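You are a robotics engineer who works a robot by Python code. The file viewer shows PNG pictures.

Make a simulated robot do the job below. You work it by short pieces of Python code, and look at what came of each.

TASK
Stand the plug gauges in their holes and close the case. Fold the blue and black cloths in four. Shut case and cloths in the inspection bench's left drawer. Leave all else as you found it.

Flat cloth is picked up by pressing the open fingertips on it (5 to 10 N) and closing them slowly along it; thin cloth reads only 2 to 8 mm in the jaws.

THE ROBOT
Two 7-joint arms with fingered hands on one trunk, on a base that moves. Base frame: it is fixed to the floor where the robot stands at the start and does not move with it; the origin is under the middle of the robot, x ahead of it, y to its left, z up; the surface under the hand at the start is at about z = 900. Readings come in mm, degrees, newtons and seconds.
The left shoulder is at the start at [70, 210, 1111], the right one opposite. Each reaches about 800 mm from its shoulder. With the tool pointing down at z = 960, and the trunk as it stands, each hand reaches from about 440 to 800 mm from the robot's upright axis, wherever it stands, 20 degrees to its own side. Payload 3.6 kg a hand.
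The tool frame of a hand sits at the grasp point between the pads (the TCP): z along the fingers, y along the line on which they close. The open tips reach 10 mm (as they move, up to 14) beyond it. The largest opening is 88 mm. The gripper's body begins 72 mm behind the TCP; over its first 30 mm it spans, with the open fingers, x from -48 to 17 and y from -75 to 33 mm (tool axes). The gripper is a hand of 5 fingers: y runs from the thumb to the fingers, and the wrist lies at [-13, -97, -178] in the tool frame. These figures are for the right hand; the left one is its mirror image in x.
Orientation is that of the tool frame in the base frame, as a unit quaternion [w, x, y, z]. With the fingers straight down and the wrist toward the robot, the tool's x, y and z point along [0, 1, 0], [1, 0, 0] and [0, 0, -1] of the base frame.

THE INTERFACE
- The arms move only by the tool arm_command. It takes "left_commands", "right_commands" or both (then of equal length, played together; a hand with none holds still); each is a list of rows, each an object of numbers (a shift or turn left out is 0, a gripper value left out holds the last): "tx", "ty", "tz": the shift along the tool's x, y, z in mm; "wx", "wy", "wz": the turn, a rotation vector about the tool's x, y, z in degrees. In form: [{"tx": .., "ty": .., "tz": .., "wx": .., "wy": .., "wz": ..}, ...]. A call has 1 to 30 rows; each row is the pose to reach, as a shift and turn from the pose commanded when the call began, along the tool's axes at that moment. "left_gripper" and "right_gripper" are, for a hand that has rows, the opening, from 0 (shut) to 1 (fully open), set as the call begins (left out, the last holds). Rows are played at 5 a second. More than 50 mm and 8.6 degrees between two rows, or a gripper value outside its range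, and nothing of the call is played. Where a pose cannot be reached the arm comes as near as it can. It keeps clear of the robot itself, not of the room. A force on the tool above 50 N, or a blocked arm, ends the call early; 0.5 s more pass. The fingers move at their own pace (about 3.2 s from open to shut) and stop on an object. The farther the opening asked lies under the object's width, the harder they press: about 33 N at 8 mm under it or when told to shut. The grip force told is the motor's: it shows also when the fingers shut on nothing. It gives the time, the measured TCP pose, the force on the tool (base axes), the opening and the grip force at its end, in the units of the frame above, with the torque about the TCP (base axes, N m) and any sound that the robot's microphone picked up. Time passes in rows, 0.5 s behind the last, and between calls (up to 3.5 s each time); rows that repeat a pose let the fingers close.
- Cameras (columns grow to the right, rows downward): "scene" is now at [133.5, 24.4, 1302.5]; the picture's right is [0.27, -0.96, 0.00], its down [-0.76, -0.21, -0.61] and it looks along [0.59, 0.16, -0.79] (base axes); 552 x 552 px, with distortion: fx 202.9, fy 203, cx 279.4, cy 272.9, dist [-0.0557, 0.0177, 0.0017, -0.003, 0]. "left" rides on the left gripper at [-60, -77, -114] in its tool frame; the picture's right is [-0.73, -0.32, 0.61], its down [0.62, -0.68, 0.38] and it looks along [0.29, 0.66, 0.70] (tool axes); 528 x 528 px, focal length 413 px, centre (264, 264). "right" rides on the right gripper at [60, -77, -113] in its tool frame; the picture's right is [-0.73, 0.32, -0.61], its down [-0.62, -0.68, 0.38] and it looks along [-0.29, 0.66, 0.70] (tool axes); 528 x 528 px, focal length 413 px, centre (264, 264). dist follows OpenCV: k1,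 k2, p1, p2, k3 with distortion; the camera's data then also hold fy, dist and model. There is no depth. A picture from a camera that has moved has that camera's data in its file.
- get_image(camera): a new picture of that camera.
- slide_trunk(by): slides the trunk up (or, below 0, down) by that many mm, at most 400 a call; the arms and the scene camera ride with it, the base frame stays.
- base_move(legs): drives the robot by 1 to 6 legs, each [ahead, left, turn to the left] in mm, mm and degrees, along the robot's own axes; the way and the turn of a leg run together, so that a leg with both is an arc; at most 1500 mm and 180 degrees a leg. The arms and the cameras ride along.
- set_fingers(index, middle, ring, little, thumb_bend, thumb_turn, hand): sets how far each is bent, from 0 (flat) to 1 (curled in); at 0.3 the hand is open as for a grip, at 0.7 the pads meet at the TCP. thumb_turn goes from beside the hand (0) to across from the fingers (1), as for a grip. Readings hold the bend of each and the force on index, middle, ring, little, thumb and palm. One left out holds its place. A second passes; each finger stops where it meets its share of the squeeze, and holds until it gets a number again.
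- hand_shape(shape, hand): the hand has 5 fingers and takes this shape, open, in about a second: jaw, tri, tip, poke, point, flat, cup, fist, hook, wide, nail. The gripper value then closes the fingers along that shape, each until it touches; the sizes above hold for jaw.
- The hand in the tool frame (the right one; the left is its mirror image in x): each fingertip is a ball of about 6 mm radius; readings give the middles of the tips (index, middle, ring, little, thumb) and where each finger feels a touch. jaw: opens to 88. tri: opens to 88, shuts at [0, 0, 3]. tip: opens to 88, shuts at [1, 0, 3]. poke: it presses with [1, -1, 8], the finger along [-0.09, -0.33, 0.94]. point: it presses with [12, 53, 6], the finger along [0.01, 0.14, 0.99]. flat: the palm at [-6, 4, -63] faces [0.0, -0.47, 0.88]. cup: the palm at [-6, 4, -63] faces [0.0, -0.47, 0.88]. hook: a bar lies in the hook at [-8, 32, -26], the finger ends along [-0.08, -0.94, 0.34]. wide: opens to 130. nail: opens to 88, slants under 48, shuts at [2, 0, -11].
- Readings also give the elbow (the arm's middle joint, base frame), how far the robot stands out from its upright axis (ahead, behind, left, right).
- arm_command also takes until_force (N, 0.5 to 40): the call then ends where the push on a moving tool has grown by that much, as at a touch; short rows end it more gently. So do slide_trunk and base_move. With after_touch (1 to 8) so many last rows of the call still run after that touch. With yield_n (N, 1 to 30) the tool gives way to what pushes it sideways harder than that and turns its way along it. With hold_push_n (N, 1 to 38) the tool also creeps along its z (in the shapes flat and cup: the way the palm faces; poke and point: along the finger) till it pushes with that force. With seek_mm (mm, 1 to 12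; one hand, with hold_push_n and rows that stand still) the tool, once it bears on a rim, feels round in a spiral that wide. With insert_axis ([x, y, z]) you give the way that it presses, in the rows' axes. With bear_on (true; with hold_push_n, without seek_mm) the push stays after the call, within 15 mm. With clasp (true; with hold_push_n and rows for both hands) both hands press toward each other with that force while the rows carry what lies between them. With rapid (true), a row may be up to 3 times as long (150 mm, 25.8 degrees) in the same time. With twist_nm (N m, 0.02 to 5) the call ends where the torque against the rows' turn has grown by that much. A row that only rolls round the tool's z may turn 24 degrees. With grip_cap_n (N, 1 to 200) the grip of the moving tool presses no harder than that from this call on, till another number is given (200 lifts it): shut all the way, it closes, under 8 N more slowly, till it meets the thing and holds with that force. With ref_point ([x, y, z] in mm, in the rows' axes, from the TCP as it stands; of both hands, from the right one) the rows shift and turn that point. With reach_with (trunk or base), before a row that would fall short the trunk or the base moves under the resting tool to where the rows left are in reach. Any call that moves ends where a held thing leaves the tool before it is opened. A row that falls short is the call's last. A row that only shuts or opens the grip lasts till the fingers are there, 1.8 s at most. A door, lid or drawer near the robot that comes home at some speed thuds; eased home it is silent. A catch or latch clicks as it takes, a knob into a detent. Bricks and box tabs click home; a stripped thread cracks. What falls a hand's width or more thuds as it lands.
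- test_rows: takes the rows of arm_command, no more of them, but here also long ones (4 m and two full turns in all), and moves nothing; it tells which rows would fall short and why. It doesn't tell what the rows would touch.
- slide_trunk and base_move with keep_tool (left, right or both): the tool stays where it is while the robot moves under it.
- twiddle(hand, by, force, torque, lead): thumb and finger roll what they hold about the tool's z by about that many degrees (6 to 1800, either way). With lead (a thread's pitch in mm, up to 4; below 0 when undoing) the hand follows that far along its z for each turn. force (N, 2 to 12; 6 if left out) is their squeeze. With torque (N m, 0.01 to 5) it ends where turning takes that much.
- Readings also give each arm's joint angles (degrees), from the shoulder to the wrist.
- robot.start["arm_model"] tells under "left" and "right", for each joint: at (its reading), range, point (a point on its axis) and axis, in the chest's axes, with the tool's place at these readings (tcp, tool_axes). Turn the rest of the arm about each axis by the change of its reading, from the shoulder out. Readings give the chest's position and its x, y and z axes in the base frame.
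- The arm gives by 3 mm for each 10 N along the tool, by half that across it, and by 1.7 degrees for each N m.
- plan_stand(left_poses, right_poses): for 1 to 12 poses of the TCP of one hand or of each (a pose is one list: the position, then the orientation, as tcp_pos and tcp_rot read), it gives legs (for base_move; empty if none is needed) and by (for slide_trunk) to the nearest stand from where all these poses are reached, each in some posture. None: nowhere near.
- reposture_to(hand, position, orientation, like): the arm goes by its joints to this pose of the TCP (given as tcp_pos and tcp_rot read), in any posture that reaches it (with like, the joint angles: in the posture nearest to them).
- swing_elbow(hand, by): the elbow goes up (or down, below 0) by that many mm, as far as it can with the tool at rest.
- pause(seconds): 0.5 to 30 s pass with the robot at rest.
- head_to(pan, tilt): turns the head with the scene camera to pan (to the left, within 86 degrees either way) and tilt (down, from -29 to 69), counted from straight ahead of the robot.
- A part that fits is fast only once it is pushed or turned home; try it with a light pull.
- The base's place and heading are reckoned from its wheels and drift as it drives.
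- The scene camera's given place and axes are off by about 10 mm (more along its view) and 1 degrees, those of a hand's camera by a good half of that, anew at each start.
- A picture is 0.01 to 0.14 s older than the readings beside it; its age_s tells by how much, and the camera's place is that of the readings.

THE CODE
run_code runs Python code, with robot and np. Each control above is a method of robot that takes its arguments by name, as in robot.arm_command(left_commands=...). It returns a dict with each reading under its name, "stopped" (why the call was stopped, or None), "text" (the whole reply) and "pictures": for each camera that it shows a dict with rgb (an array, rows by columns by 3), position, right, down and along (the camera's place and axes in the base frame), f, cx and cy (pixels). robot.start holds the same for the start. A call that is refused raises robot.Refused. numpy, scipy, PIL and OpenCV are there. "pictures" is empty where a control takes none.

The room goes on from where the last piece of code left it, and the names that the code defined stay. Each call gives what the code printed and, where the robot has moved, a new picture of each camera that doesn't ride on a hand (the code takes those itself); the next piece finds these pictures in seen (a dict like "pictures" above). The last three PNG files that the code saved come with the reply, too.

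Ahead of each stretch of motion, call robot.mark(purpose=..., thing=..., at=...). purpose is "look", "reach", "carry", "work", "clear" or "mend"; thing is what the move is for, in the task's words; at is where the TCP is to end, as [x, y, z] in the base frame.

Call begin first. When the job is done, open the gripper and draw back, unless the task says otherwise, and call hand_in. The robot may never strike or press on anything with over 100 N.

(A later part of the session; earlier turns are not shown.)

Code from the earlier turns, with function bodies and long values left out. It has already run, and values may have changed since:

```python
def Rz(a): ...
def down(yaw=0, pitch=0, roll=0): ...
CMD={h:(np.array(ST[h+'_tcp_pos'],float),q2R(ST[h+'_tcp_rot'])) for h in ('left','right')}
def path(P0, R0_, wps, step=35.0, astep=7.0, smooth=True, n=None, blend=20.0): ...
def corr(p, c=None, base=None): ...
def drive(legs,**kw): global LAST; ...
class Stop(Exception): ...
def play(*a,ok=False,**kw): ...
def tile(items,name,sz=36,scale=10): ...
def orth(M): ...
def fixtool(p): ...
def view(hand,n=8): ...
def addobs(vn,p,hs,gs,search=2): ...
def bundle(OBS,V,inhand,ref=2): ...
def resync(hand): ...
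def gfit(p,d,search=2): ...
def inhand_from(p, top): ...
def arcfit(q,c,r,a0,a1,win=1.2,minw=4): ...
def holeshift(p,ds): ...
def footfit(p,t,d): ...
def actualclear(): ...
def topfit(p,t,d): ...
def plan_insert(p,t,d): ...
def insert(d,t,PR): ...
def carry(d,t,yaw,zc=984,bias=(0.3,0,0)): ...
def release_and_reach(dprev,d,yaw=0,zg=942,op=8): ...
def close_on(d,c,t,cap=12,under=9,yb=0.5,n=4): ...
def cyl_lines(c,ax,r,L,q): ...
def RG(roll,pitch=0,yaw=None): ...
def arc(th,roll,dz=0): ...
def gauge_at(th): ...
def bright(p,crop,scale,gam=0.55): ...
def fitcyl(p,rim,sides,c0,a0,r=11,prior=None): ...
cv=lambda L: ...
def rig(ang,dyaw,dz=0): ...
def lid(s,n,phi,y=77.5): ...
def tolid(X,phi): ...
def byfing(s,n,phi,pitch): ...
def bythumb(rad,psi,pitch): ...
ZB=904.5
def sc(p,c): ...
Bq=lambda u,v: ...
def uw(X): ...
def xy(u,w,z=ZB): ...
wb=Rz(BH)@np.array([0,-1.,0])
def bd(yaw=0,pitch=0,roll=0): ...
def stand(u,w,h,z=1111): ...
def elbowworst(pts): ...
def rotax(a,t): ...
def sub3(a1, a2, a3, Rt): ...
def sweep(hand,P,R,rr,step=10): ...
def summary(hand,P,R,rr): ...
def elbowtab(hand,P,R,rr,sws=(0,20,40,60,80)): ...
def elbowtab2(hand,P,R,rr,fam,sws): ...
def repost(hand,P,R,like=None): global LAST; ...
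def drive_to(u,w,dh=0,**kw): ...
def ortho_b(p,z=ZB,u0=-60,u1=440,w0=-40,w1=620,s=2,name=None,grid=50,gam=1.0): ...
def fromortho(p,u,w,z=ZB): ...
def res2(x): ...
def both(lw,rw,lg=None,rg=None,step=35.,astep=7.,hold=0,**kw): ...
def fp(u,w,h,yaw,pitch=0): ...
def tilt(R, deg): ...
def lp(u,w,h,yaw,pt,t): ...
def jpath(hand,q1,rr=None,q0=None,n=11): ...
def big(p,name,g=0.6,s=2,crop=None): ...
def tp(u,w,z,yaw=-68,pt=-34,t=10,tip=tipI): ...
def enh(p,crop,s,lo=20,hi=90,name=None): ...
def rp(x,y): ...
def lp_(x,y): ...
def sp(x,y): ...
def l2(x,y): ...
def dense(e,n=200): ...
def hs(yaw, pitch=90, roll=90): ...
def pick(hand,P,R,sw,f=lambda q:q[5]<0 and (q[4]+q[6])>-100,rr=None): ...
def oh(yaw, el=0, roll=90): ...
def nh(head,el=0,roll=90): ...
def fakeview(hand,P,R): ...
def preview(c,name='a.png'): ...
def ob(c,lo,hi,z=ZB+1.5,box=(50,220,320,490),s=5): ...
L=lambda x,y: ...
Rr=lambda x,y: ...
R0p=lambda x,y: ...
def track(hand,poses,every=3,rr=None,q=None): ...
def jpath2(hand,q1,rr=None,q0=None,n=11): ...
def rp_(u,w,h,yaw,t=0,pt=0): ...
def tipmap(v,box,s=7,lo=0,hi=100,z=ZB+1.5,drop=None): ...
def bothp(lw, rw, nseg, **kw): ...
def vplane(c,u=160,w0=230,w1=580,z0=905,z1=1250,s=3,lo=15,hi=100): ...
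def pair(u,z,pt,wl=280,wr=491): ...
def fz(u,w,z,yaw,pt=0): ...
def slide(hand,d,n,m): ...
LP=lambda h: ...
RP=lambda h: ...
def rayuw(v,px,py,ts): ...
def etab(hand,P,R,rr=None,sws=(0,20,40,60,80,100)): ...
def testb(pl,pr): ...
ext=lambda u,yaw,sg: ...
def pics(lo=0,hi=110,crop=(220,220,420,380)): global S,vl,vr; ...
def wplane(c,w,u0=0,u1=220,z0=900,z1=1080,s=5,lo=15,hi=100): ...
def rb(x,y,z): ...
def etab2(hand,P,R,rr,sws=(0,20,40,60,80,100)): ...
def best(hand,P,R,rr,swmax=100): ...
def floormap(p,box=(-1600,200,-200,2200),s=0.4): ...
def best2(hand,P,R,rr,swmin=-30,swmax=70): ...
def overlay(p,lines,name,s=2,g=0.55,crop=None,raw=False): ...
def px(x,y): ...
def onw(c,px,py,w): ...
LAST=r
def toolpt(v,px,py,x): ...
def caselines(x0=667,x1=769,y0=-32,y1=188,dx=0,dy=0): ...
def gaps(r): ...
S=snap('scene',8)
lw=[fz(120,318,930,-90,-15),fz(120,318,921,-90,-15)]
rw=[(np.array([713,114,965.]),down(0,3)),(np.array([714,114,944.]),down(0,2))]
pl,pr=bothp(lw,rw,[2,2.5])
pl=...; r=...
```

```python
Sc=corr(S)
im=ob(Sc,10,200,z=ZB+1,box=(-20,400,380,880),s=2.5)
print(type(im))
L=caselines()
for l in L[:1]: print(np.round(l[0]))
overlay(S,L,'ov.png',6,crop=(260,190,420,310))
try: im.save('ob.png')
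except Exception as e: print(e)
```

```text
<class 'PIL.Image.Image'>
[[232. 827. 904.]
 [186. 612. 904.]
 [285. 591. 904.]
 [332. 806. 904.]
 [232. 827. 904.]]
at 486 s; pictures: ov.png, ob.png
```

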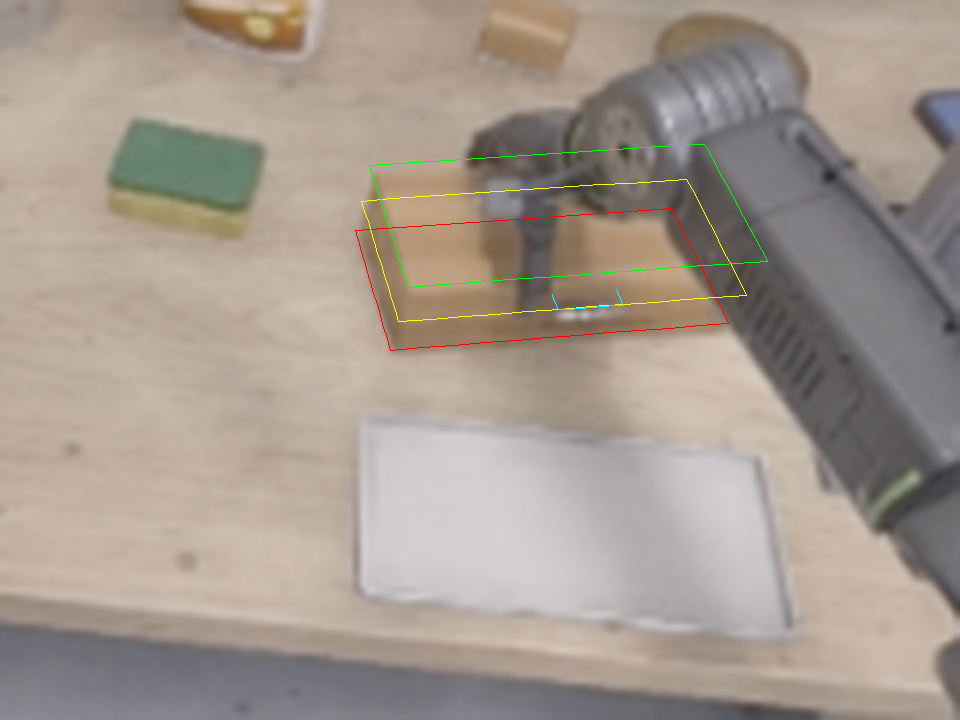

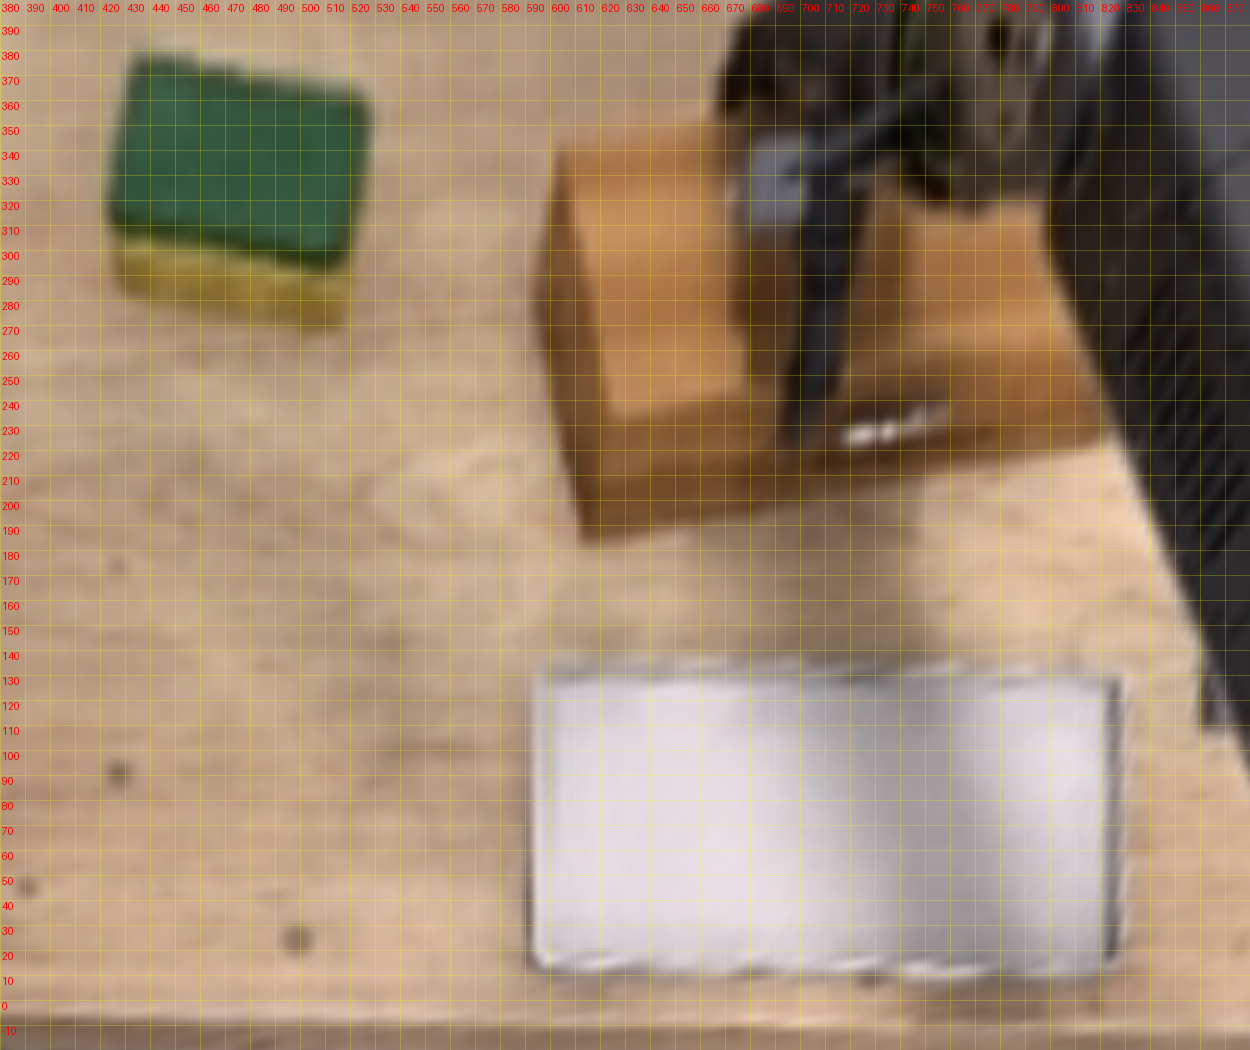

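```python
print('CMD',uw(CMD['left'][0]),uw(CMD['right'][0]))
c0=np.array([252.,710.]); a0=11.5
Pr0,Rr0=CMD['right']
def casepoly(c,a):
    a=np.radians(a); L=np.array([np.sin(a),np.cos(a)]); D=np.array([np.cos(a),-np.sin(a)])
    return np.array([c-110*L-51*D,c+110*L-51*D,c+110*L+51*D,c-110*L+51*D])
def tcp_for(c,a):
    Rt=Rz(a-a0); X=xy(c[0],c[1],0)+Rt@(Pr0*np.array([1,1,0])-xy(c0[0],c0[1],0)); X[2]=Pr0[2]; return X,Rt@Rr0
def dpoly(p,poly):
    d=1e9
    for i in range(4):
        a,b=poly[i],poly[(i+1)%4]; t=np.clip((p-a)@(b-a)/((b-a)@(b-a)),0,1); d=min(d,np.linalg.norm(a+t*(b-a)-p))
    return d
cw=[(c0,a0),(np.array([228.,672.]),15),(np.array([199.,554.5]),17),(np.array([165.,452.]),14),(np.array([95.,432.]),2)]
for (c1,a1),(c2,a2) in zip(cw[:-1],cw[1:]):
    for t in (0.25,0.5,0.75,1):
        c=c1*(1-t)+c2*t; a=a1*(1-t)+a2*t; P=casepoly(c,a)
        print(np.round(c),round(a),'tray',round(dpoly(np.array([132.,592]),P)),round(dpoly(np.array([130.,828]),P)),'sponge',round(dpoly(np.array([266.,517]),P)),'corners',np.round(P[[0,1]]).tolist())
rw=[tcp_for(c,a) for c,a in cw[1:]]
pr=path(*CMD['right'],rw,step=18)
print(len(pr)); track('right',pr,3)
```

```text
CMD [120. 314. 921.] [247.2 674.5 944. ]
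[246. 700.] 12 tray 42 90 sponge 65 corners [[173.0, 604.0], [220.0, 819.0]]
[240. 691.] 13 tray 33 87 sponge 55 corners [[165.0, 596.0], [216.0, 810.0]]
[234. 682.] 14 tray 26 86 sponge 46 corners [[158.0, 587.0], [211.0, 801.0]]
[228. 672.] 15 tray 21 85 sponge 39 corners [[150.0, 579.0], [207.0, 791.0]]
[221. 643.] 16 tray 21 97 sponge 26 corners [[142.0, 550.0], [201.0, 762.0]]
[214. 613.] 16 tray 21 115 sponge 26 corners [[134.0, 522.0], [195.0, 733.0]]
[206. 584.] 16 tray 22 137 sponge 25 corners [[126.0, 493.0], [189.0, 704.0]]
[199. 554.] 17 tray 24 162 sponge 24 corners [[118.0, 464.0], [182.0, 675.0]]
[190. 529.] 16 tray 23 184 sponge 25 corners [[111.0, 438.0], [172.0, 649.0]]
[182. 503.] 16 tray 21 208 sponge 26 corners [[103.0, 411.0], [162.0, 623.0]]
[174. 478.] 15 tray 18 232 sponge 28 corners [[96.0, 384.0], [152.0, 597.0]]
[165. 452.] 14 tray 23 257 sponge 31 corners [[89.0, 358.0], [142.0, 571.0]]
[148. 447.] 11 tray 29 264 sponge 52 corners [[76.0, 349.0], [118.0, 565.0]]
[130. 442.] 8 tray 39 272 sponge 73 corners [[64.0, 340.0], [95.0, 558.0]]
[112. 437.] 5 tray 46 281 sponge 95 corners [[52.0, 332.0], [71.0, 551.0]]
[ 95. 432.] 2 tray 51 287 sponge 117 corners [[40.0, 324.0], [48.0, 544.0]]
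20
0 [242. 666. 944.] [47, 23, -43, 63, 34, -55, 16] err 0.0 m 26 elb [-127.  812. 1127.]
3 [217. 620. 944.] [47, 23, -50, 71, 32, -56, 24] err 0.0 m 25 elb [-129.  812. 1125.]
6 [203. 568. 944.] [50, 20, -57, 72, 30, -57, 32] err 0.0 m 24 elb [-119.  793. 1130.]
9 [190. 516. 944.] [53, 16, -65, 71, 29, -58, 40] err 0.0 m 23 elb [-108.  769. 1137.]
12 [174. 464. 944.] [57, 10, -72, 69, 27, -60, 50] err 0.0 m 21 elb [ -98.  737. 1147.]
15 [155. 415. 944.] [60, 4, -80, 66, 26, -62, 60] err 0.0 m 19 elb [ -91.  701. 1160.]
18 [104. 399. 944.] [66, 3, -94, 75, 29, -72, 85] err 0.0 m 9 elb [ -80.  692. 1184.]
19 [ 96. 396. 944.] [70, 1, -100, 76, 32, -72, 91] err 0.0 m 9 elb [ -74.  686. 1200.]
at 486 s; pictures: none, as the robot has not moved
```

```python
for z in (1310,1260,1210,1160):
    rr=stand(-555,512,3.8,z); print('chest',z)
    for nm,(u,w,zz) in (('start',(-215,215,890)),('end',(-75,215,770))):
        for yaw in (0,-15,-30):
            print('  L',nm,yaw,[best2('left',xy(u,w,zz),bd(yaw,pt),rr,-30,50) for pt in (-10,0,10,20)])
    for nm,(u,wc,zz) in (('pick',(95,432,920)),('place',(-120,455,766))):
        print('  clasp',nm,'L',[best2('left',xy(u,wc-118,zz),bd(0,pt,10*s),rr,-30,60) for s in(-1,1) for pt in (0,15)],'R',[best2('right',xy(u,wc+118,zz),bd(0,pt,10*s),rr,-30,80) for s in (1,-1) for pt in (0,15)])
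print(bd(0,0,10)[:,2]@wb)
```

```text
chest 1310
  L start 0 ['  9@ 50', ' 17@ 40', ' 17@ 10', ' 19@ 20']
  L start -15 [' 11@ 50', ' 20@ 50', ' 20@ 30', ' 23@ 30']
  L start -30 [' 10@ 50', ' 20@ 50', ' 25@ 50', ' 28@ 50']
  L end 0 [' 31@ 50', ' 41@ 50', ' 53@ 50', ' 52@ 50']
  L end -15 [' 32@ 50', ' 44@ 50', ' 54@ 50', ' 52@ 50']
  L end -30 [' 31@ 50', ' 40@ 50', ' 48@ 50', ' 52@ 50']
  clasp pick L [' 34@ 60', ' 45@ 60', ' 21@ 60', ' 31@ 20'] R [' 33@ 80', ' 33@ 80', ' 17@ 80', ' 22@ 20']
  clasp place L [' 42@ 60', ' 51@ 50', ' 28@ 10', ' 39@ 20'] R [' 33@ 20', ' 40@ 20', ' 22@  0', ' 29@ 10']
chest 1260
  L start 0 ['  1@ 50', '  9@ 40', '  8@  0', ' 10@ 10']
  L start -15 ['  3@ 50', ' 12@ 50', ' 12@ 30', ' 14@ 20']
  L start -30 ['  2@ 50', ' 13@ 50', ' 17@ 50', ' 19@ 40']
  L end 0 [' 22@ 50', ' 33@ 50', ' 44@ 50', ' 52@ 50']
  L end -15 [' 24@ 50', ' 35@ 50', ' 48@ 50', ' 55@ 50']
  L end -30 [' 23@ 50', ' 33@ 50', ' 42@ 50', ' 49@ 50']
  clasp pick L [' 27@ 60', ' 37@ 60', ' 14@ 60', ' 24@ 60'] R [' 27@ 80', ' 28@ 80', ' 11@ 80', ' 16@ 10']
  clasp place L [' 34@ 60', ' 43@ 30', ' 21@  0', ' 34@ 20'] R [' 26@  0', ' 36@ 20', ' 17@-10', ' 27@  0']
chest 1210
  L start 0 ['   -   ', '  2@ 50', '  1@ 10', '  1@  0']
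  L start -15 ['   -   ', '  6@ 50', '  5@ 30', '  6@ 20']
  L start -30 ['   -   ', '  6@ 50', ' 10@ 50', ' 12@ 40']
  L end 0 [' 14@ 50', ' 24@ 50', ' 36@ 50', ' 41@ 30']
  L end -15 [' 16@ 50', ' 27@ 50', ' 40@ 50', ' 46@ 40']
  L end -30 [' 16@ 50', ' 26@ 50', ' 36@ 50', ' 45@ 50']
  clasp pick L [' 20@ 60', ' 31@ 60', '  8@ 60', ' 17@ 60'] R [' 22@ 80', ' 23@ 80', '  5@ 80', ' 11@  0']
  clasp place L [' 26@ 60', ' 32@ 20', ' 14@-10', ' 30@ 10'] R [' 17@-10', ' 31@ 10', ' 10@-20', ' 22@-10']
chest 1160
  L start 0 ['   -   ', '   -   ', '   -   ', '   -   ']
  L start -15 ['   -   ', '   -   ', '   -   ', '   -   ']
  L start -30 ['   -   ', '   -   ', '  5@ 50', '  6@ 40']
  L end 0 ['  6@ 50', ' 16@ 50', ' 28@ 50', ' 32@ 20']
  L end -15 ['  9@ 50', ' 20@ 50', ' 32@ 50', ' 37@ 40']
  L end -30 ['  9@ 50', ' 19@ 50', ' 30@ 50', ' 40@ 50']
  clasp pick L [' 15@ 60', ' 24@ 60', '  2@ 60', ' 12@ 60'] R [' 17@ 80', ' 18@ 80', '  1@ 80', '  5@-10']
  clasp place L [' 19@ 60', ' 23@  0', '  8@-20', ' 23@  0'] R [' 11@ 80', ' 23@  0', '  4@-20', ' 17@-10']
-0.17364817766693036
at 486 s; pictures: none, as the robot has not moved
```

```python
cw=[(c0,a0),(np.array([228.,672.]),15),(np.array([199.,554.5]),16),(np.array([181.,478.]),14),(np.array([174.,446.]),9)]
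for (c1,a1),(c2,a2) in zip(cw[:-1],cw[1:]):
    for t in (0.33,0.66,1):
        c=c1*(1-t)+c2*t; a=a1*(1-t)+a2*t; P=casepoly(c,a)
        print(np.round(c),round(a),'tray',round(dpoly(np.array([132.,592]),P)),'sponge',round(dpoly(np.array([266.,517]),P)),'corners',np.round(P[[0,1]]).tolist())
rw=[tcp_for(c,a) for c,a in cw[1:]]
lw=[(xy(119,311,960),bd(-90,-12)),(xy(108,288,1045),bd(-85,-3)),(xy(85,255,1068),bd(-58,5)),(xy(70,235,1070),bd(-40,10))]
pl,pr=bothp(lw,rw,[4,7,5,3])
print(len(pl))
ql=track('left',pl,3); qr=track('right',pr,3)
print(testb(pl,pr))
# later lay-down from the backed base
rr=stand(-550,512,3.8,1310)
pp=path(xy(-35,235,1070),bd(-40,10),[(xy(-150,220,990),bd(-20,15)),(xy(-195,215,890),bd(-12,15)),(xy(-140,215,810),bd(-8,12)),(xy(-75,215,770),bd(-5,5))])
track('left',pp,2,rr,ql)
```

```text
[244. 697.] 13 tray 39 sponge 62 corners [[170.0, 601.0], [218.0, 816.0]]
[236. 685.] 14 tray 28 sponge 49 corners [[160.0, 590.0], [213.0, 804.0]]
[228. 672.] 15 tray 21 sponge 39 corners [[150.0, 579.0], [207.0, 791.0]]
[218. 633.] 15 tray 21 sponge 26 corners [[140.0, 541.0], [198.0, 753.0]]
[209. 594.] 16 tray 22 sponge 25 corners [[130.0, 502.0], [189.0, 714.0]]
[199. 554.] 16 tray 24 sponge 24 corners [[120.0, 463.0], [180.0, 674.0]]
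[193. 529.] 15 tray 24 sponge 23 corners [[115.0, 437.0], [173.0, 649.0]]
[187. 504.] 15 tray 25 sponge 22 corners [[110.0, 411.0], [166.0, 623.0]]
[181. 478.] 14 tray 24 sponge 22 corners [[105.0, 384.0], [158.0, 597.0]]
[179. 467.] 12 tray 21 sponge 24 corners [[105.0, 371.0], [152.0, 586.0]]
[176. 457.] 11 tray 23 sponge 26 corners [[106.0, 358.0], [147.0, 574.0]]
[174. 446.] 9 tray 31 sponge 29 corners [[106.0, 345.0], [141.0, 563.0]]
20
0 [120. 314. 926.] [66, 28, -81, 57, 95, -68, -71] err 0.0 m 13 elb [-133.  169. 1199.]
3 [119. 311. 955.] [73, 32, -90, 61, 106, -65, -71] err 0.0 m 16 elb [-131.  153. 1229.]
6 [115. 303. 990.] [77, 37, -91, 66, 111, -65, -70] err 0.0 m 16 elb [-140.  130. 1249.]
9 [ 110.  293. 1027.] [79, 41, -90, 71, 115, -66, -69] err 0.0 m 15 elb [-152.  110. 1264.]
12 [ 101.  278. 1052.] [79, 49, -87, 79, 115, -62, -60] err 0.0 m 19 elb [-180.   79. 1269.]
15 [  87.  258. 1066.] [74, 59, -81, 91, 109, -52, -43] err 0.0 m 29 elb [-225.   46. 1264.]
18 [  73.  238. 1070.] [69, 69, -79, 103, 95, -39, -20] err 0.0 m 41 elb [-273.   22. 1266.]
19 [  70.  235. 1070.] [68, 70, -78, 105, 91, -37, -15] err 0.0 m 39 elb [-280.   19. 1267.]
0 [244. 670. 944.] [48, 23, -43, 63, 34, -54, 16] err 0.0 m 27 elb [-126.  812. 1129.]
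3 [224. 642. 944.] [47, 25, -48, 69, 34, -55, 21] err 0.0 m 26 elb [-130.  819. 1127.]
6 [210. 595. 944.] [49, 23, -55, 71, 32, -56, 29] err 0.0 m 25 elb [-123.  806. 1130.]
9 [198. 545. 944.] [52, 19, -62, 72, 30, -57, 37] err 0.0 m 24 elb [-112.  784. 1136.]
12 [186. 496. 944.] [56, 14, -69, 70, 28, -58, 46] err 0.0 m 23 elb [-101.  756. 1145.]
15 [176. 450. 944.] [59, 8, -76, 66, 28, -59, 53] err 0.0 m 22 elb [ -92.  723. 1157.]
18 [171. 416. 944.] [62, 1, -81, 59, 28, -60, 62] err 0.0 m 21 elb [ -88.  686. 1170.]
19 [171. 410. 944.] [63, 0, -83, 58, 29, -60, 64] err 0.0 m 21 elb [ -87.  680. 1173.]
every row is in reach
left fingertips at the last pose, as now bent (base frame): [[631.0, 574.0, 1063.0], [642.0, 582.0, 1063.0], [650.0, 594.0, 1065.0], [659.0, 604.0, 1076.0], [624.0, 590.0, 1061.0]]
right fingertips at the last pose, as now bent (base frame): [[752.0, 391.0, 949.0], [750.0, 376.0, 945.0], [750.0, 363.0, 949.0], [742.0, 349.0, 963.0], [643.0, 391.0, 943.0]]
0 [ -50.  233. 1060.] [66, 72, -79, 110, 83, -34, -5] err 0.0 m 34 elb [-397.    7. 1266.]
2 [-103.  226. 1023.] [54, 80, -79, 122, 49, -25, 28] err 0.0 m 22 elb [-444.   -5. 1269.]
4 [-153.  220.  983.] [36, 85, -74, 129, 4, -26, 70] err 0.0 m 15 elb [-473.   -9. 1270.]
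6 [-180.  217.  924.] [23, 80, -74, 125, -21, -31, 91] err 0.0 m 19 elb [-474.   -4. 1242.]
8 [-179.  215.  867.] [18, 72, -73, 116, -28, -33, 96] err 0.0 m 28 elb [-467.   10. 1199.]
10 [-142.  215.  813.] [19, 61, -72, 101, -23, -30, 92] err 0.0 m 43 elb [-443.   37. 1152.]
12 [-88. 215. 778.] [31, 51, -78, 85, -4, -27, 79] err 0.0 m 54 elb [-391.   68. 1130.]
13 [-75. 215. 770.] [33, 48, -79, 81, 1, -26, 76] err 0.0 m 55 elb [-379.   77. 1126.]
at 486 s; pictures: scene
```

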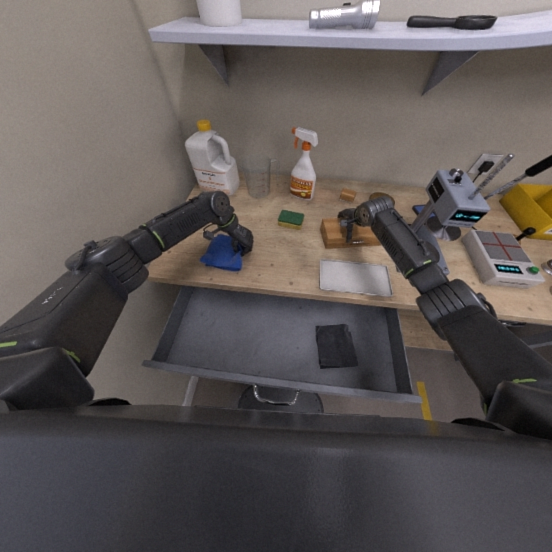

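```python
for bw,bu in ((512,-550),(545,-550),(570,-550),(545,-520)):
    rr=stand(bu,bw,3.8,1310); print('base',bu,bw)
    for nm,(u,w,zz,yaw,pt) in (('hi',(-120,240,1000,-15,10)),('start',(-195,230,890,-10,10)),('mid',(-140,230,810,-8,8))):
        o=[x for x in sweep('left',xy(u,w,zz),bd(yaw,pt),rr,15) if x[1][5]<0 and 0<=x[0]<=105]
        print('  ',nm,[(int(x[0]),int(x[2]),int(uw(x[3])[1])) for x in o])
    for nm,(u,wc,zz) in (('pick',(140,440,920)),('pick',(174,446,920)),('place',(-120,455,766))):
        print('  clasp',nm,u,'L',[best2('left',xy(u,wc-118,zz),bd(0,pt,-10),rr,-30,60) for pt in (0,10)],'R',[best2('right',xy(u,wc+118,zz),bd(0,pt,10),rr,-30,80) for pt in (0,10)])
```

```text
base -550 512
   hi [(15, 0, 223), (30, 7, 161), (45, 15, 105), (60, 15, 57), (75, 15, 22), (90, 15, 2), (105, 15, -1)]
   start [(0, 13, 340), (15, 19, 280), (30, 19, 218), (45, 19, 157), (60, 19, 102), (75, 19, 57), (90, 19, 24), (105, 19, 6)]
   mid [(0, 19, 310), (15, 30, 257), (30, 39, 202), (45, 42, 151), (60, 42, 106), (75, 42, 71), (90, 42, 48), (105, 42, 38)]
  clasp pick 140 L [' 39@ 60', ' 44@ 60'] R [' 39@ 80', ' 41@ 80']
  clasp pick 174 L ['   -   ', ' 31@ 50'] R [' 27@ 50', ' 37@ 80']
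  clasp place -120 L [' 42@ 60', ' 50@ 40'] R [' 33@ 20', ' 40@ 20']
base -550 545
   hi [(30, 7, 192), (45, 16, 137), (60, 18, 90), (75, 18, 54), (90, 18, 33), (105, 18, 26)]
   start [(0, 10, 371), (15, 17, 316), (30, 22, 258), (45, 22, 199), (60, 22, 144), (75, 22, 97), (90, 22, 61), (105, 22, 38)]
   mid [(0, 18, 340), (15, 29, 290), (30, 38, 238), (45, 44, 187), (60, 44, 142), (75, 44, 104), (90, 44, 78), (105, 44, 64)]
  clasp pick 140 L [' 39@ 60', ' 46@ 60'] R [' 34@ 80', ' 38@ 80']
  clasp pick 174 L ['   -   ', ' 30@ 30'] R [' 14@ 10', ' 31@ 80']
  clasp place -120 L [' 45@ 60', ' 53@ 50'] R [' 32@ 10', ' 37@ 20']
base -550 570
   hi [(30, 6, 214), (45, 16, 161), (60, 20, 115), (75, 20, 79), (90, 20, 57), (105, 20, 48)]
   start [(0, 6, 390), (15, 15, 339), (30, 23, 283), (45, 24, 227), (60, 24, 173), (75, 24, 126), (90, 24, 88), (105, 24, 63)]
   mid [(0, 19, 360), (15, 29, 312), (30, 36, 262), (45, 43, 213), (60, 46, 168), (75, 46, 130), (90, 46, 102), (105, 46, 85)]
  clasp pick 140 L [' 37@ 50', ' 48@ 60'] R [' 30@ 80', ' 34@ 80']
  clasp pick 174 L ['   -   ', ' 27@ 10'] R ['   -   ', ' 26@ 80']
  clasp place -120 L [' 46@ 60', ' 54@ 50'] R [' 31@ 10', ' 34@ 20']
base -520 545
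   hi [(30, 6, 202), (45, 13, 145), (60, 13, 96), (75, 13, 57), (90, 13, 32), (105, 13, 23)]
   start [(0, 8, 392), (15, 16, 340), (30, 19, 281), (45, 19, 222), (60, 19, 164), (75, 19, 113), (90, 19, 71), (105, 19, 42)]
   mid [(0, 16, 355), (15, 26, 304), (30, 37, 250), (45, 40, 197), (60, 40, 149), (75, 40, 108), (90, 40, 77), (105, 40, 59)]
  clasp pick 140 L [' 36@ 60', ' 44@ 60'] R [' 34@ 80', ' 34@ 80']
  clasp pick 174 L [' 37@ 50', ' 45@ 60'] R [' 34@ 80', ' 38@ 80']
  clasp place -120 L [' 44@ 60', ' 49@ 40'] R [' 32@ 10', ' 36@ 10']
at 486 s; pictures: none, as the robot has not moved
```

```python
cw=[(c0,a0),(np.array([228.,672.]),15),(np.array([199.,554.5]),16),(np.array([180.,476.]),14),(np.array([168.,450.]),11),(np.array([135.,440.]),8)]
for (c1,a1),(c2,a2) in zip(cw[2:-1],cw[3:]):
    for t in (0.33,0.66,1):
        c=c1*(1-t)+c2*t; a=a1*(1-t)+a2*t; P=casepoly(c,a)
        print(np.round(c),round(a),'tray',round(dpoly(np.array([132.,592]),P)),'sponge',round(dpoly(np.array([266.,517]),P)),'corners',np.round(P[[0,1]]).tolist())
rw=[tcp_for(c,a) for c,a in cw[1:]]
lw=[(xy(119,312,958),bd(-90,-12)),(xy(116,298,1050),bd(-84,0)),(xy(115,292,1092),bd(-62,8)),(xy(113,290,1100),bd(-50,11)),(xy(110,290,1102),bd(-38,13))]
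pl,pr=bothp(lw,rw,[4,7,4,2,2])
print(len(pl))
ql=track('left',pl,3); qr=track('right',pr,3)
o=[x for x in sweep('left',*pl[-1],LAST,15) if x[1][5]<0]
print([(int(x[0]),int(x[2]),int(uw(x[3])[1])) for x in o])
print(testb(pl,pr))
```

```text
[193. 529.] 15 tray 24 sponge 23 corners [[114.0, 436.0], [173.0, 648.0]]
[186. 503.] 15 tray 24 sponge 22 corners [[109.0, 409.0], [165.0, 622.0]]
[180. 476.] 14 tray 24 sponge 23 corners [[104.0, 382.0], [157.0, 595.0]]
[176. 467.] 13 tray 20 sponge 25 corners [[102.0, 372.0], [151.0, 586.0]]
[172. 459.] 12 tray 20 sponge 29 corners [[99.0, 362.0], [145.0, 577.0]]
[168. 450.] 11 tray 25 sponge 32 corners [[97.0, 352.0], [139.0, 568.0]]
[157. 447.] 10 tray 29 sponge 44 corners [[88.0, 347.0], [126.0, 564.0]]
[146. 443.] 9 tray 35 sponge 56 corners [[79.0, 343.0], [113.0, 560.0]]
[135. 440.] 8 tray 40 sponge 68 corners [[69.0, 338.0], [100.0, 556.0]]
20
0 [120. 314. 926.] [66, 28, -81, 57, 95, -68, -71] err 0.0 m 13 elb [-133.  169. 1199.]
3 [119. 312. 953.] [73, 31, -90, 61, 106, -65, -71] err 0.0 m 16 elb [-130.  154. 1228.]
6 [118. 307. 991.] [76, 36, -90, 66, 111, -65, -70] err 0.0 m 16 elb [-139.  133. 1246.]
9 [ 117.  301. 1030.] [78, 40, -88, 69, 116, -66, -69] err 0.0 m 15 elb [-150.  114. 1260.]
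12 [ 116.  296. 1066.] [78, 47, -84, 77, 116, -61, -60] err 0.0 m 20 elb [-172.   88. 1265.]
15 [ 115.  292. 1094.] [75, 54, -78, 89, 108, -51, -39] err 0.0 m 30 elb [-205.   60. 1263.]
18 [ 111.  290. 1102.] [74, 60, -79, 102, 87, -39, -7] err 0.0 m 42 elb [-232.   42. 1266.]
19 [ 110.  290. 1102.] [73, 61, -78, 103, 81, -39, 0] err 0.0 m 41 elb [-235.   40. 1265.]
0 [244. 670. 944.] [48, 23, -43, 63, 34, -54, 16] err 0.0 m 27 elb [-126.  812. 1129.]
3 [224. 642. 944.] [47, 25, -48, 69, 34, -55, 21] err 0.0 m 26 elb [-130.  819. 1127.]
6 [210. 595. 944.] [49, 23, -55, 71, 32, -56, 29] err 0.0 m 25 elb [-123.  806. 1130.]
9 [198. 545. 944.] [52, 19, -62, 72, 30, -57, 37] err 0.0 m 24 elb [-112.  784. 1136.]
12 [185. 490. 944.] [56, 13, -69, 69, 28, -59, 46] err 0.0 m 22 elb [-101.  752. 1145.]
15 [171. 434. 944.] [59, 5, -77, 64, 27, -60, 56] err 0.0 m 21 elb [ -92.  709. 1158.]
18 [140. 407. 944.] [62, 3, -85, 68, 26, -65, 70] err 0.0 m 16 elb [ -88.  694. 1168.]
19 [132. 404. 944.] [64, 3, -88, 69, 28, -66, 74] err 0.0 m 15 elb [ -85.  695. 1174.]
[(30, 0, 150), (45, 11, 105), (60, 22, 71), (75, 33, 48), (90, 40, 39), (105, 30, 44), (120, 4, 63), (120, 7, 63), (135, 7, 95)]
every row is in reach
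left fingertips at the last pose, as now bent (base frame): [[659.0, 511.0, 1095.0], [670.0, 520.0, 1095.0], [677.0, 533.0, 1097.0], [686.0, 543.0, 1108.0], [652.0, 527.0, 1092.0]]
right fingertips at the last pose, as now bent (base frame): [[716.0, 404.0, 949.0], [714.0, 389.0, 945.0], [713.0, 376.0, 949.0], [705.0, 362.0, 963.0], [607.0, 406.0, 943.0]]
at 486 s; pictures: scene
```

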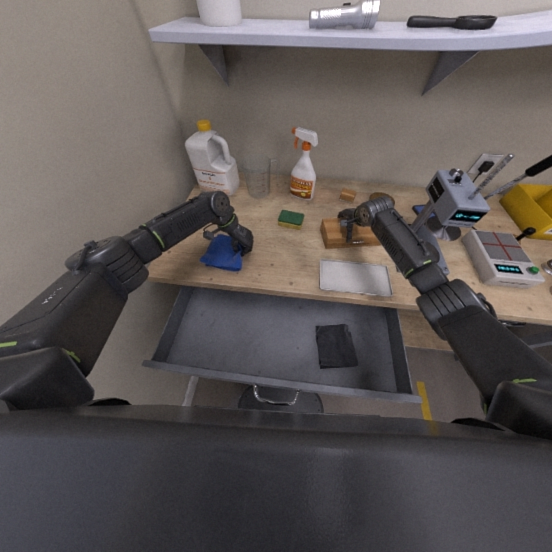

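```python
lw=[(xy(119,310,962),bd(-90,-12)),(xy(118,278,1040),bd(-90,-5)),(xy(116,260,1060),bd(-88,0)),(xy(115,256,1063),bd(-87,1)),(xy(115,255,1064),bd(-86,2))]
pl,pr=bothp(lw,rw,[4,7,4,2,2])
ql=track('left',pl,4)
o=[x for x in sweep('left',*pl[-1],LAST,15) if x[1][5]<0]
print([(int(x[0]),int(x[2]),int(uw(x[3])[1])) for x in o])
t=testb(pl,pr); print(t[:40])
if t.startswith('every row') and min(uw(x[3])[1] for x in o)>55:
    robot.mark(purpose='carry',thing='blue cloth and case',at=[float(v) for v in pr[-1][0]])
    r=play(left=pl,right=pr,more=True); gaps(r); print(uw(r['left_elbow']),uw(r['right_elbow']))
    pics(crop=(130,180,400,400))
```

```text
0 [120. 314. 926.] [66, 28, -81, 57, 95, -68, -71] err 0.0 m 13 elb [-133.  169. 1199.]
4 [119. 308. 968.] [75, 33, -91, 62, 108, -65, -72] err 0.0 m 16 elb [-132.  147. 1238.]
8 [ 118.  289. 1012.] [80, 38, -93, 65, 116, -68, -74] err 0.0 m 13 elb [-140.  126. 1262.]
12 [ 117.  271. 1048.] [83, 41, -93, 65, 122, -70, -77] err 0.0 m 11 elb [-150.  109. 1278.]
16 [ 115.  257. 1062.] [83, 44, -91, 65, 125, -71, -78] err 0.0 m 10 elb [-161.   98. 1279.]
19 [ 115.  255. 1064.] [82, 45, -89, 66, 125, -71, -78] err 0.0 m 10 elb [-164.   94. 1277.]
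[(75, 1, 100), (90, 9, 94), (105, 15, 97), (120, 9, 109)]
every row is in reach
left fingertips at
  NOTE left off by [-1.4 -0.6 -3.9]
t 491.6 stopped: None
  left P [ 672.   551.3 1060.1] z [-0.012, -0.031, -0.999] y [-0.143, -0.989, 0.033] F [-0.3, 0.6, -0.4] gap 0.0 grip 13.8 ff [0.0, 0.0, 0.0, 0.1, 0.0, 0.1]
   q [77.5, 45.2, -81.8, 67.1, 119.6, -73.3, -74.9] elbow [430.0, 772.0, 1262.0] tips [[-1.1, 4.9, 4.1], [8.5, 5.1, 3.9], [22.7, -0.2, 1.2], [36.5, 0.1, -11.2], [1.5, -12.2, 3.0]] bend [0.68, 0.7, 0.71, 0.72, 0.67, 1.0] T [-0.06, 0.0, 0.02]
  right P [659.9 402.4 944.3] z [0.035, -0.005, -0.999] y [0.998, -0.054, 0.035] F [5.1, -4.3, 3.2] gap 101.4 grip 14.5 ff [5.1, 6.6, 5.5, 0.0, 13.1, 0.0]
   q [46.7, -1.1, -60.9, 70.5, 8.1, -72.3, 54.1] elbow [343.0, 191.0, 1110.0] tips [[5.0, 57.2, -3.5], [-9.4, 55.2, 0.6], [-23.2, 56.0, -2.1], [-37.4, 48.3, -17.1], [-0.4, -51.9, -1.3]] bend [0.26, 0.26, 0.26, 0.29, 0.2, 0.98] T [0.19, 0.08, 0.33]
  extra {'right_touch': [[4.9, 50.8, -11.5], [-10.2, 52.7, 0.8], [-24.0, 51.4, -8.3], None, [0.0, -48.0, -7.7]], "left joints allow a turn about the tool's z of": [10.0, -180.0], "right joints allow a turn about the tool's z of": [50.0, -90.0], 'stops so far': 1}
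left 17.3 18.7
right 109.3 107.5
[-169.4   91.4 1262. ] [-131.7  677.6 1110. ]
at 492 s; pictures: scene, s.png, lr2.png
```

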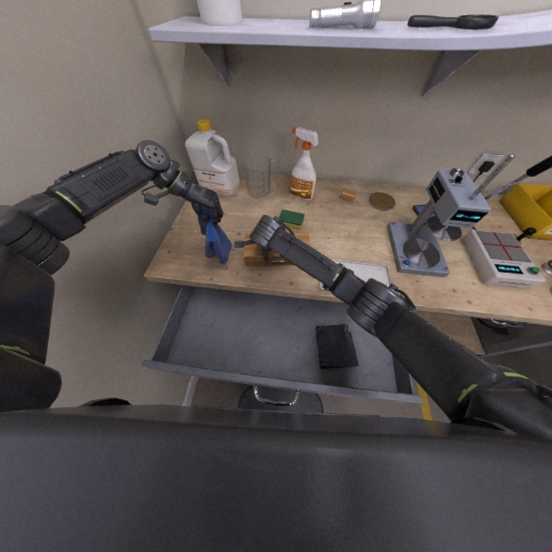

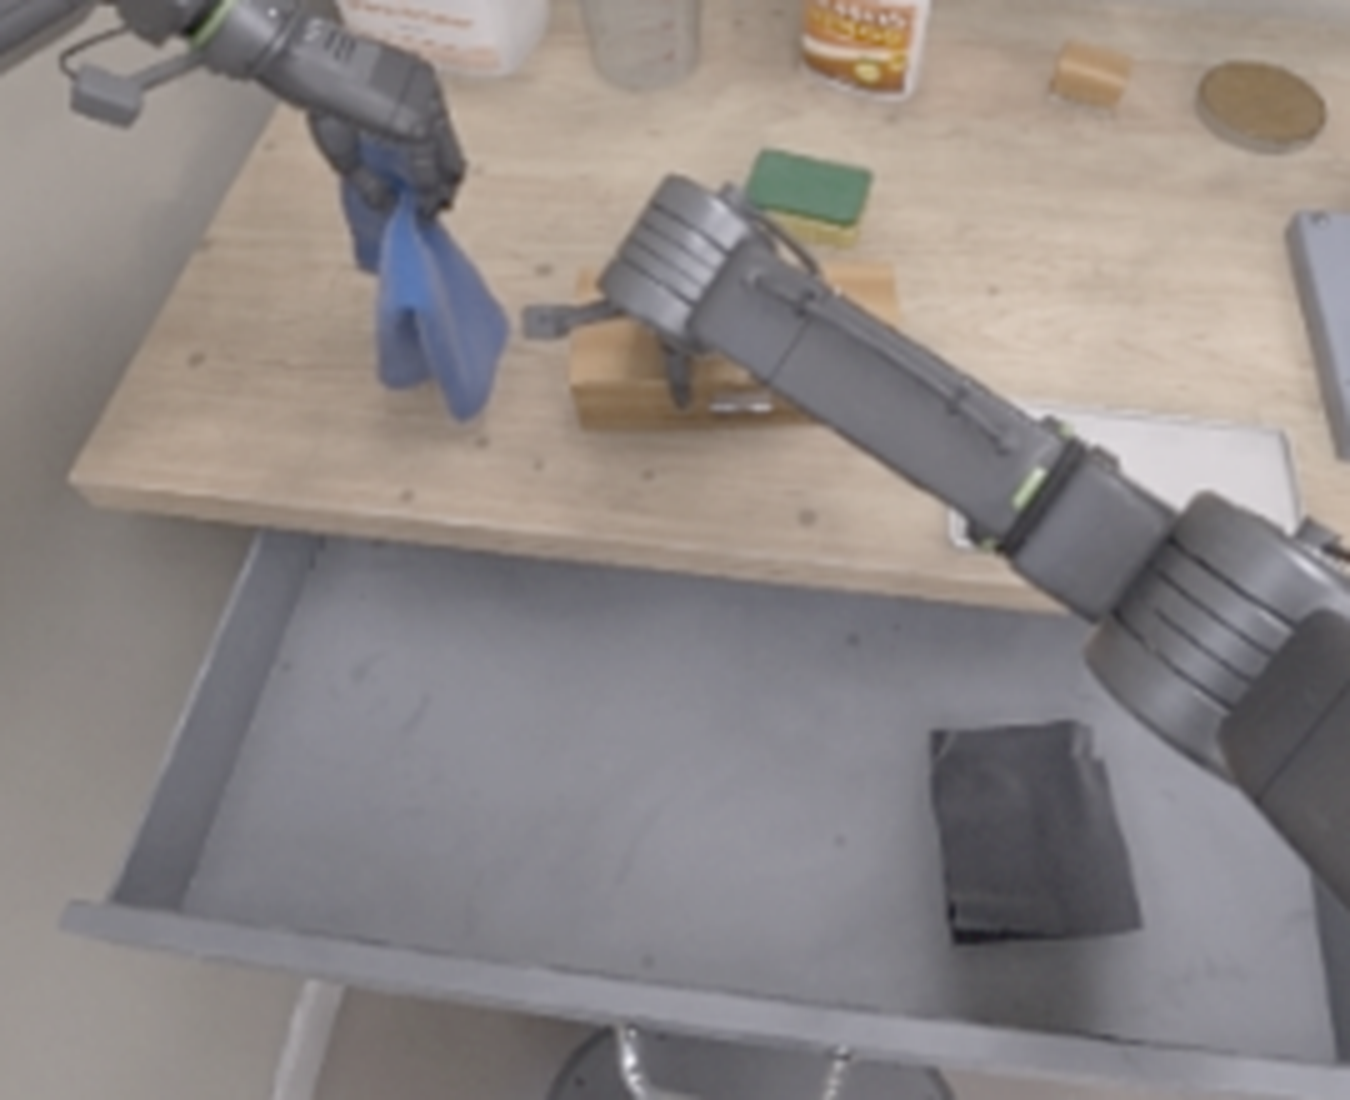

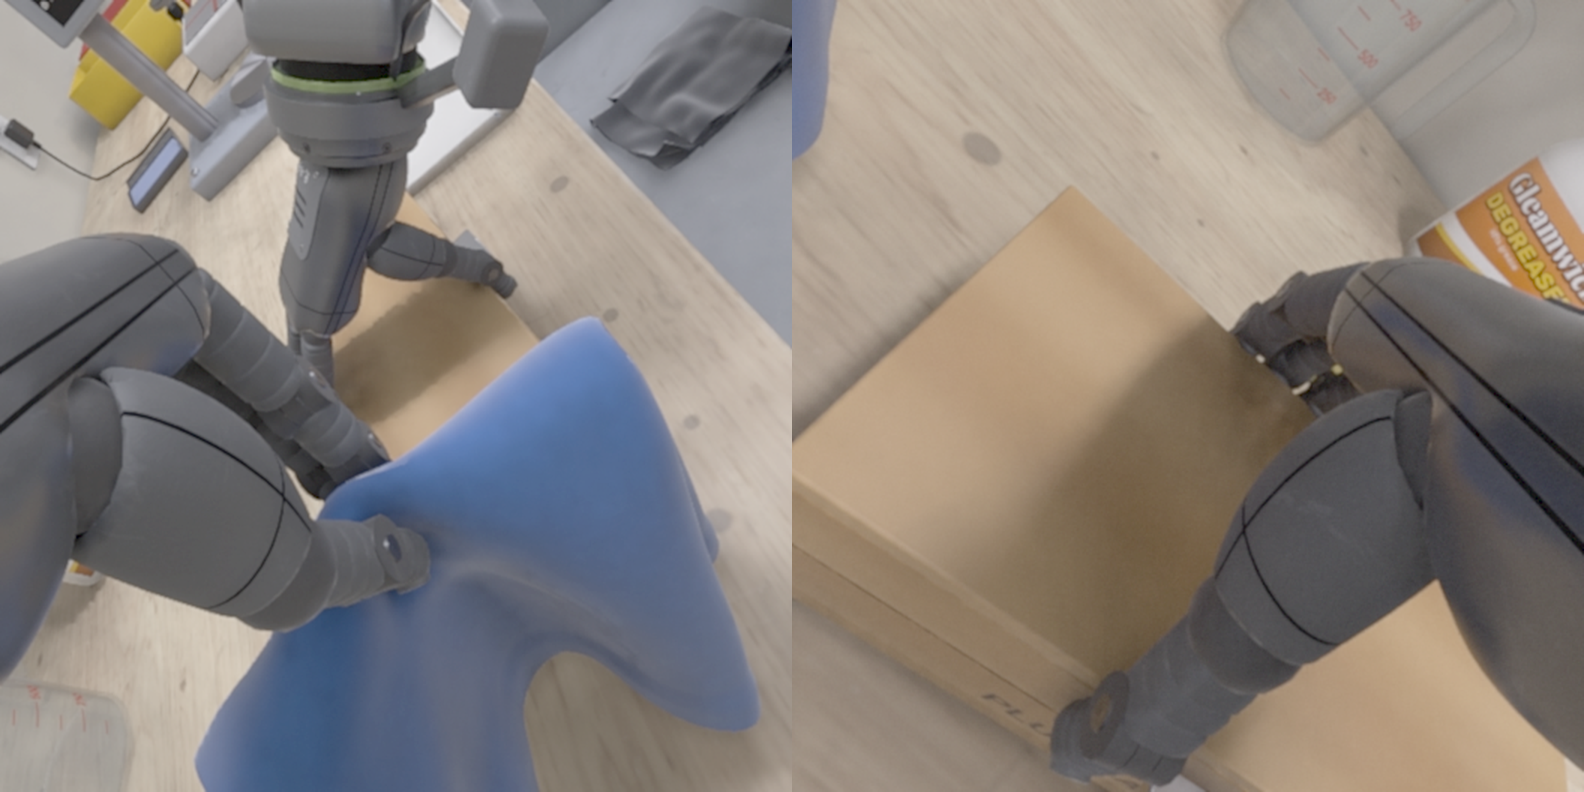

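```python
P,R=CMD['right']
robot.mark(purpose='clear',thing='case',at=[float(v) for v in xy(165,460,1000)])
ps=[(P,R)]*3+path(P,R,[(P+np.array([0,0,34.]),R),(xy(165,460,1000),bd(4,2))],step=22)
r=play(right=ps,rg=1.0,more=True)
pics(crop=(130,180,400,400))
Sc=corr(S); ob(Sc,10,200,z=ZB+1,box=(-20,400,200,700),s=2.5).save('ob.png')
```

```text
t 495.9 stopped: None
  right P [678.9 341.7 999.7] z [0.036, -0.005, -0.999] y [0.989, -0.142, 0.037] F [0.0, -0.7, -0.2] gap 129.0 grip 0.0 ff [0.0, 0.1, 0.1, 0.1, 0.1, 0.0]
   q [59.5, 9.8, -69.9, 77.3, 23.1, -76.2, 62.5] elbow [371.0, 130.0, 1162.0] tips [[5.0, 70.4, -12.9], [-7.8, 70.6, -11.2], [-24.0, 70.3, -13.5], [-38.5, 66.2, -31.8], [0.2, -70.8, -12.9]] bend [0.13, 0.15, 0.12, 0.0, 0.0, 1.0] T [0.12, 0.02, 0.07]
  extra {"right joints allow a turn about the tool's z of": [60.0, -100.0], 'stops so far': 1}
at 496 s; pictures: scene, s.png, lr2.png, ob.png
```

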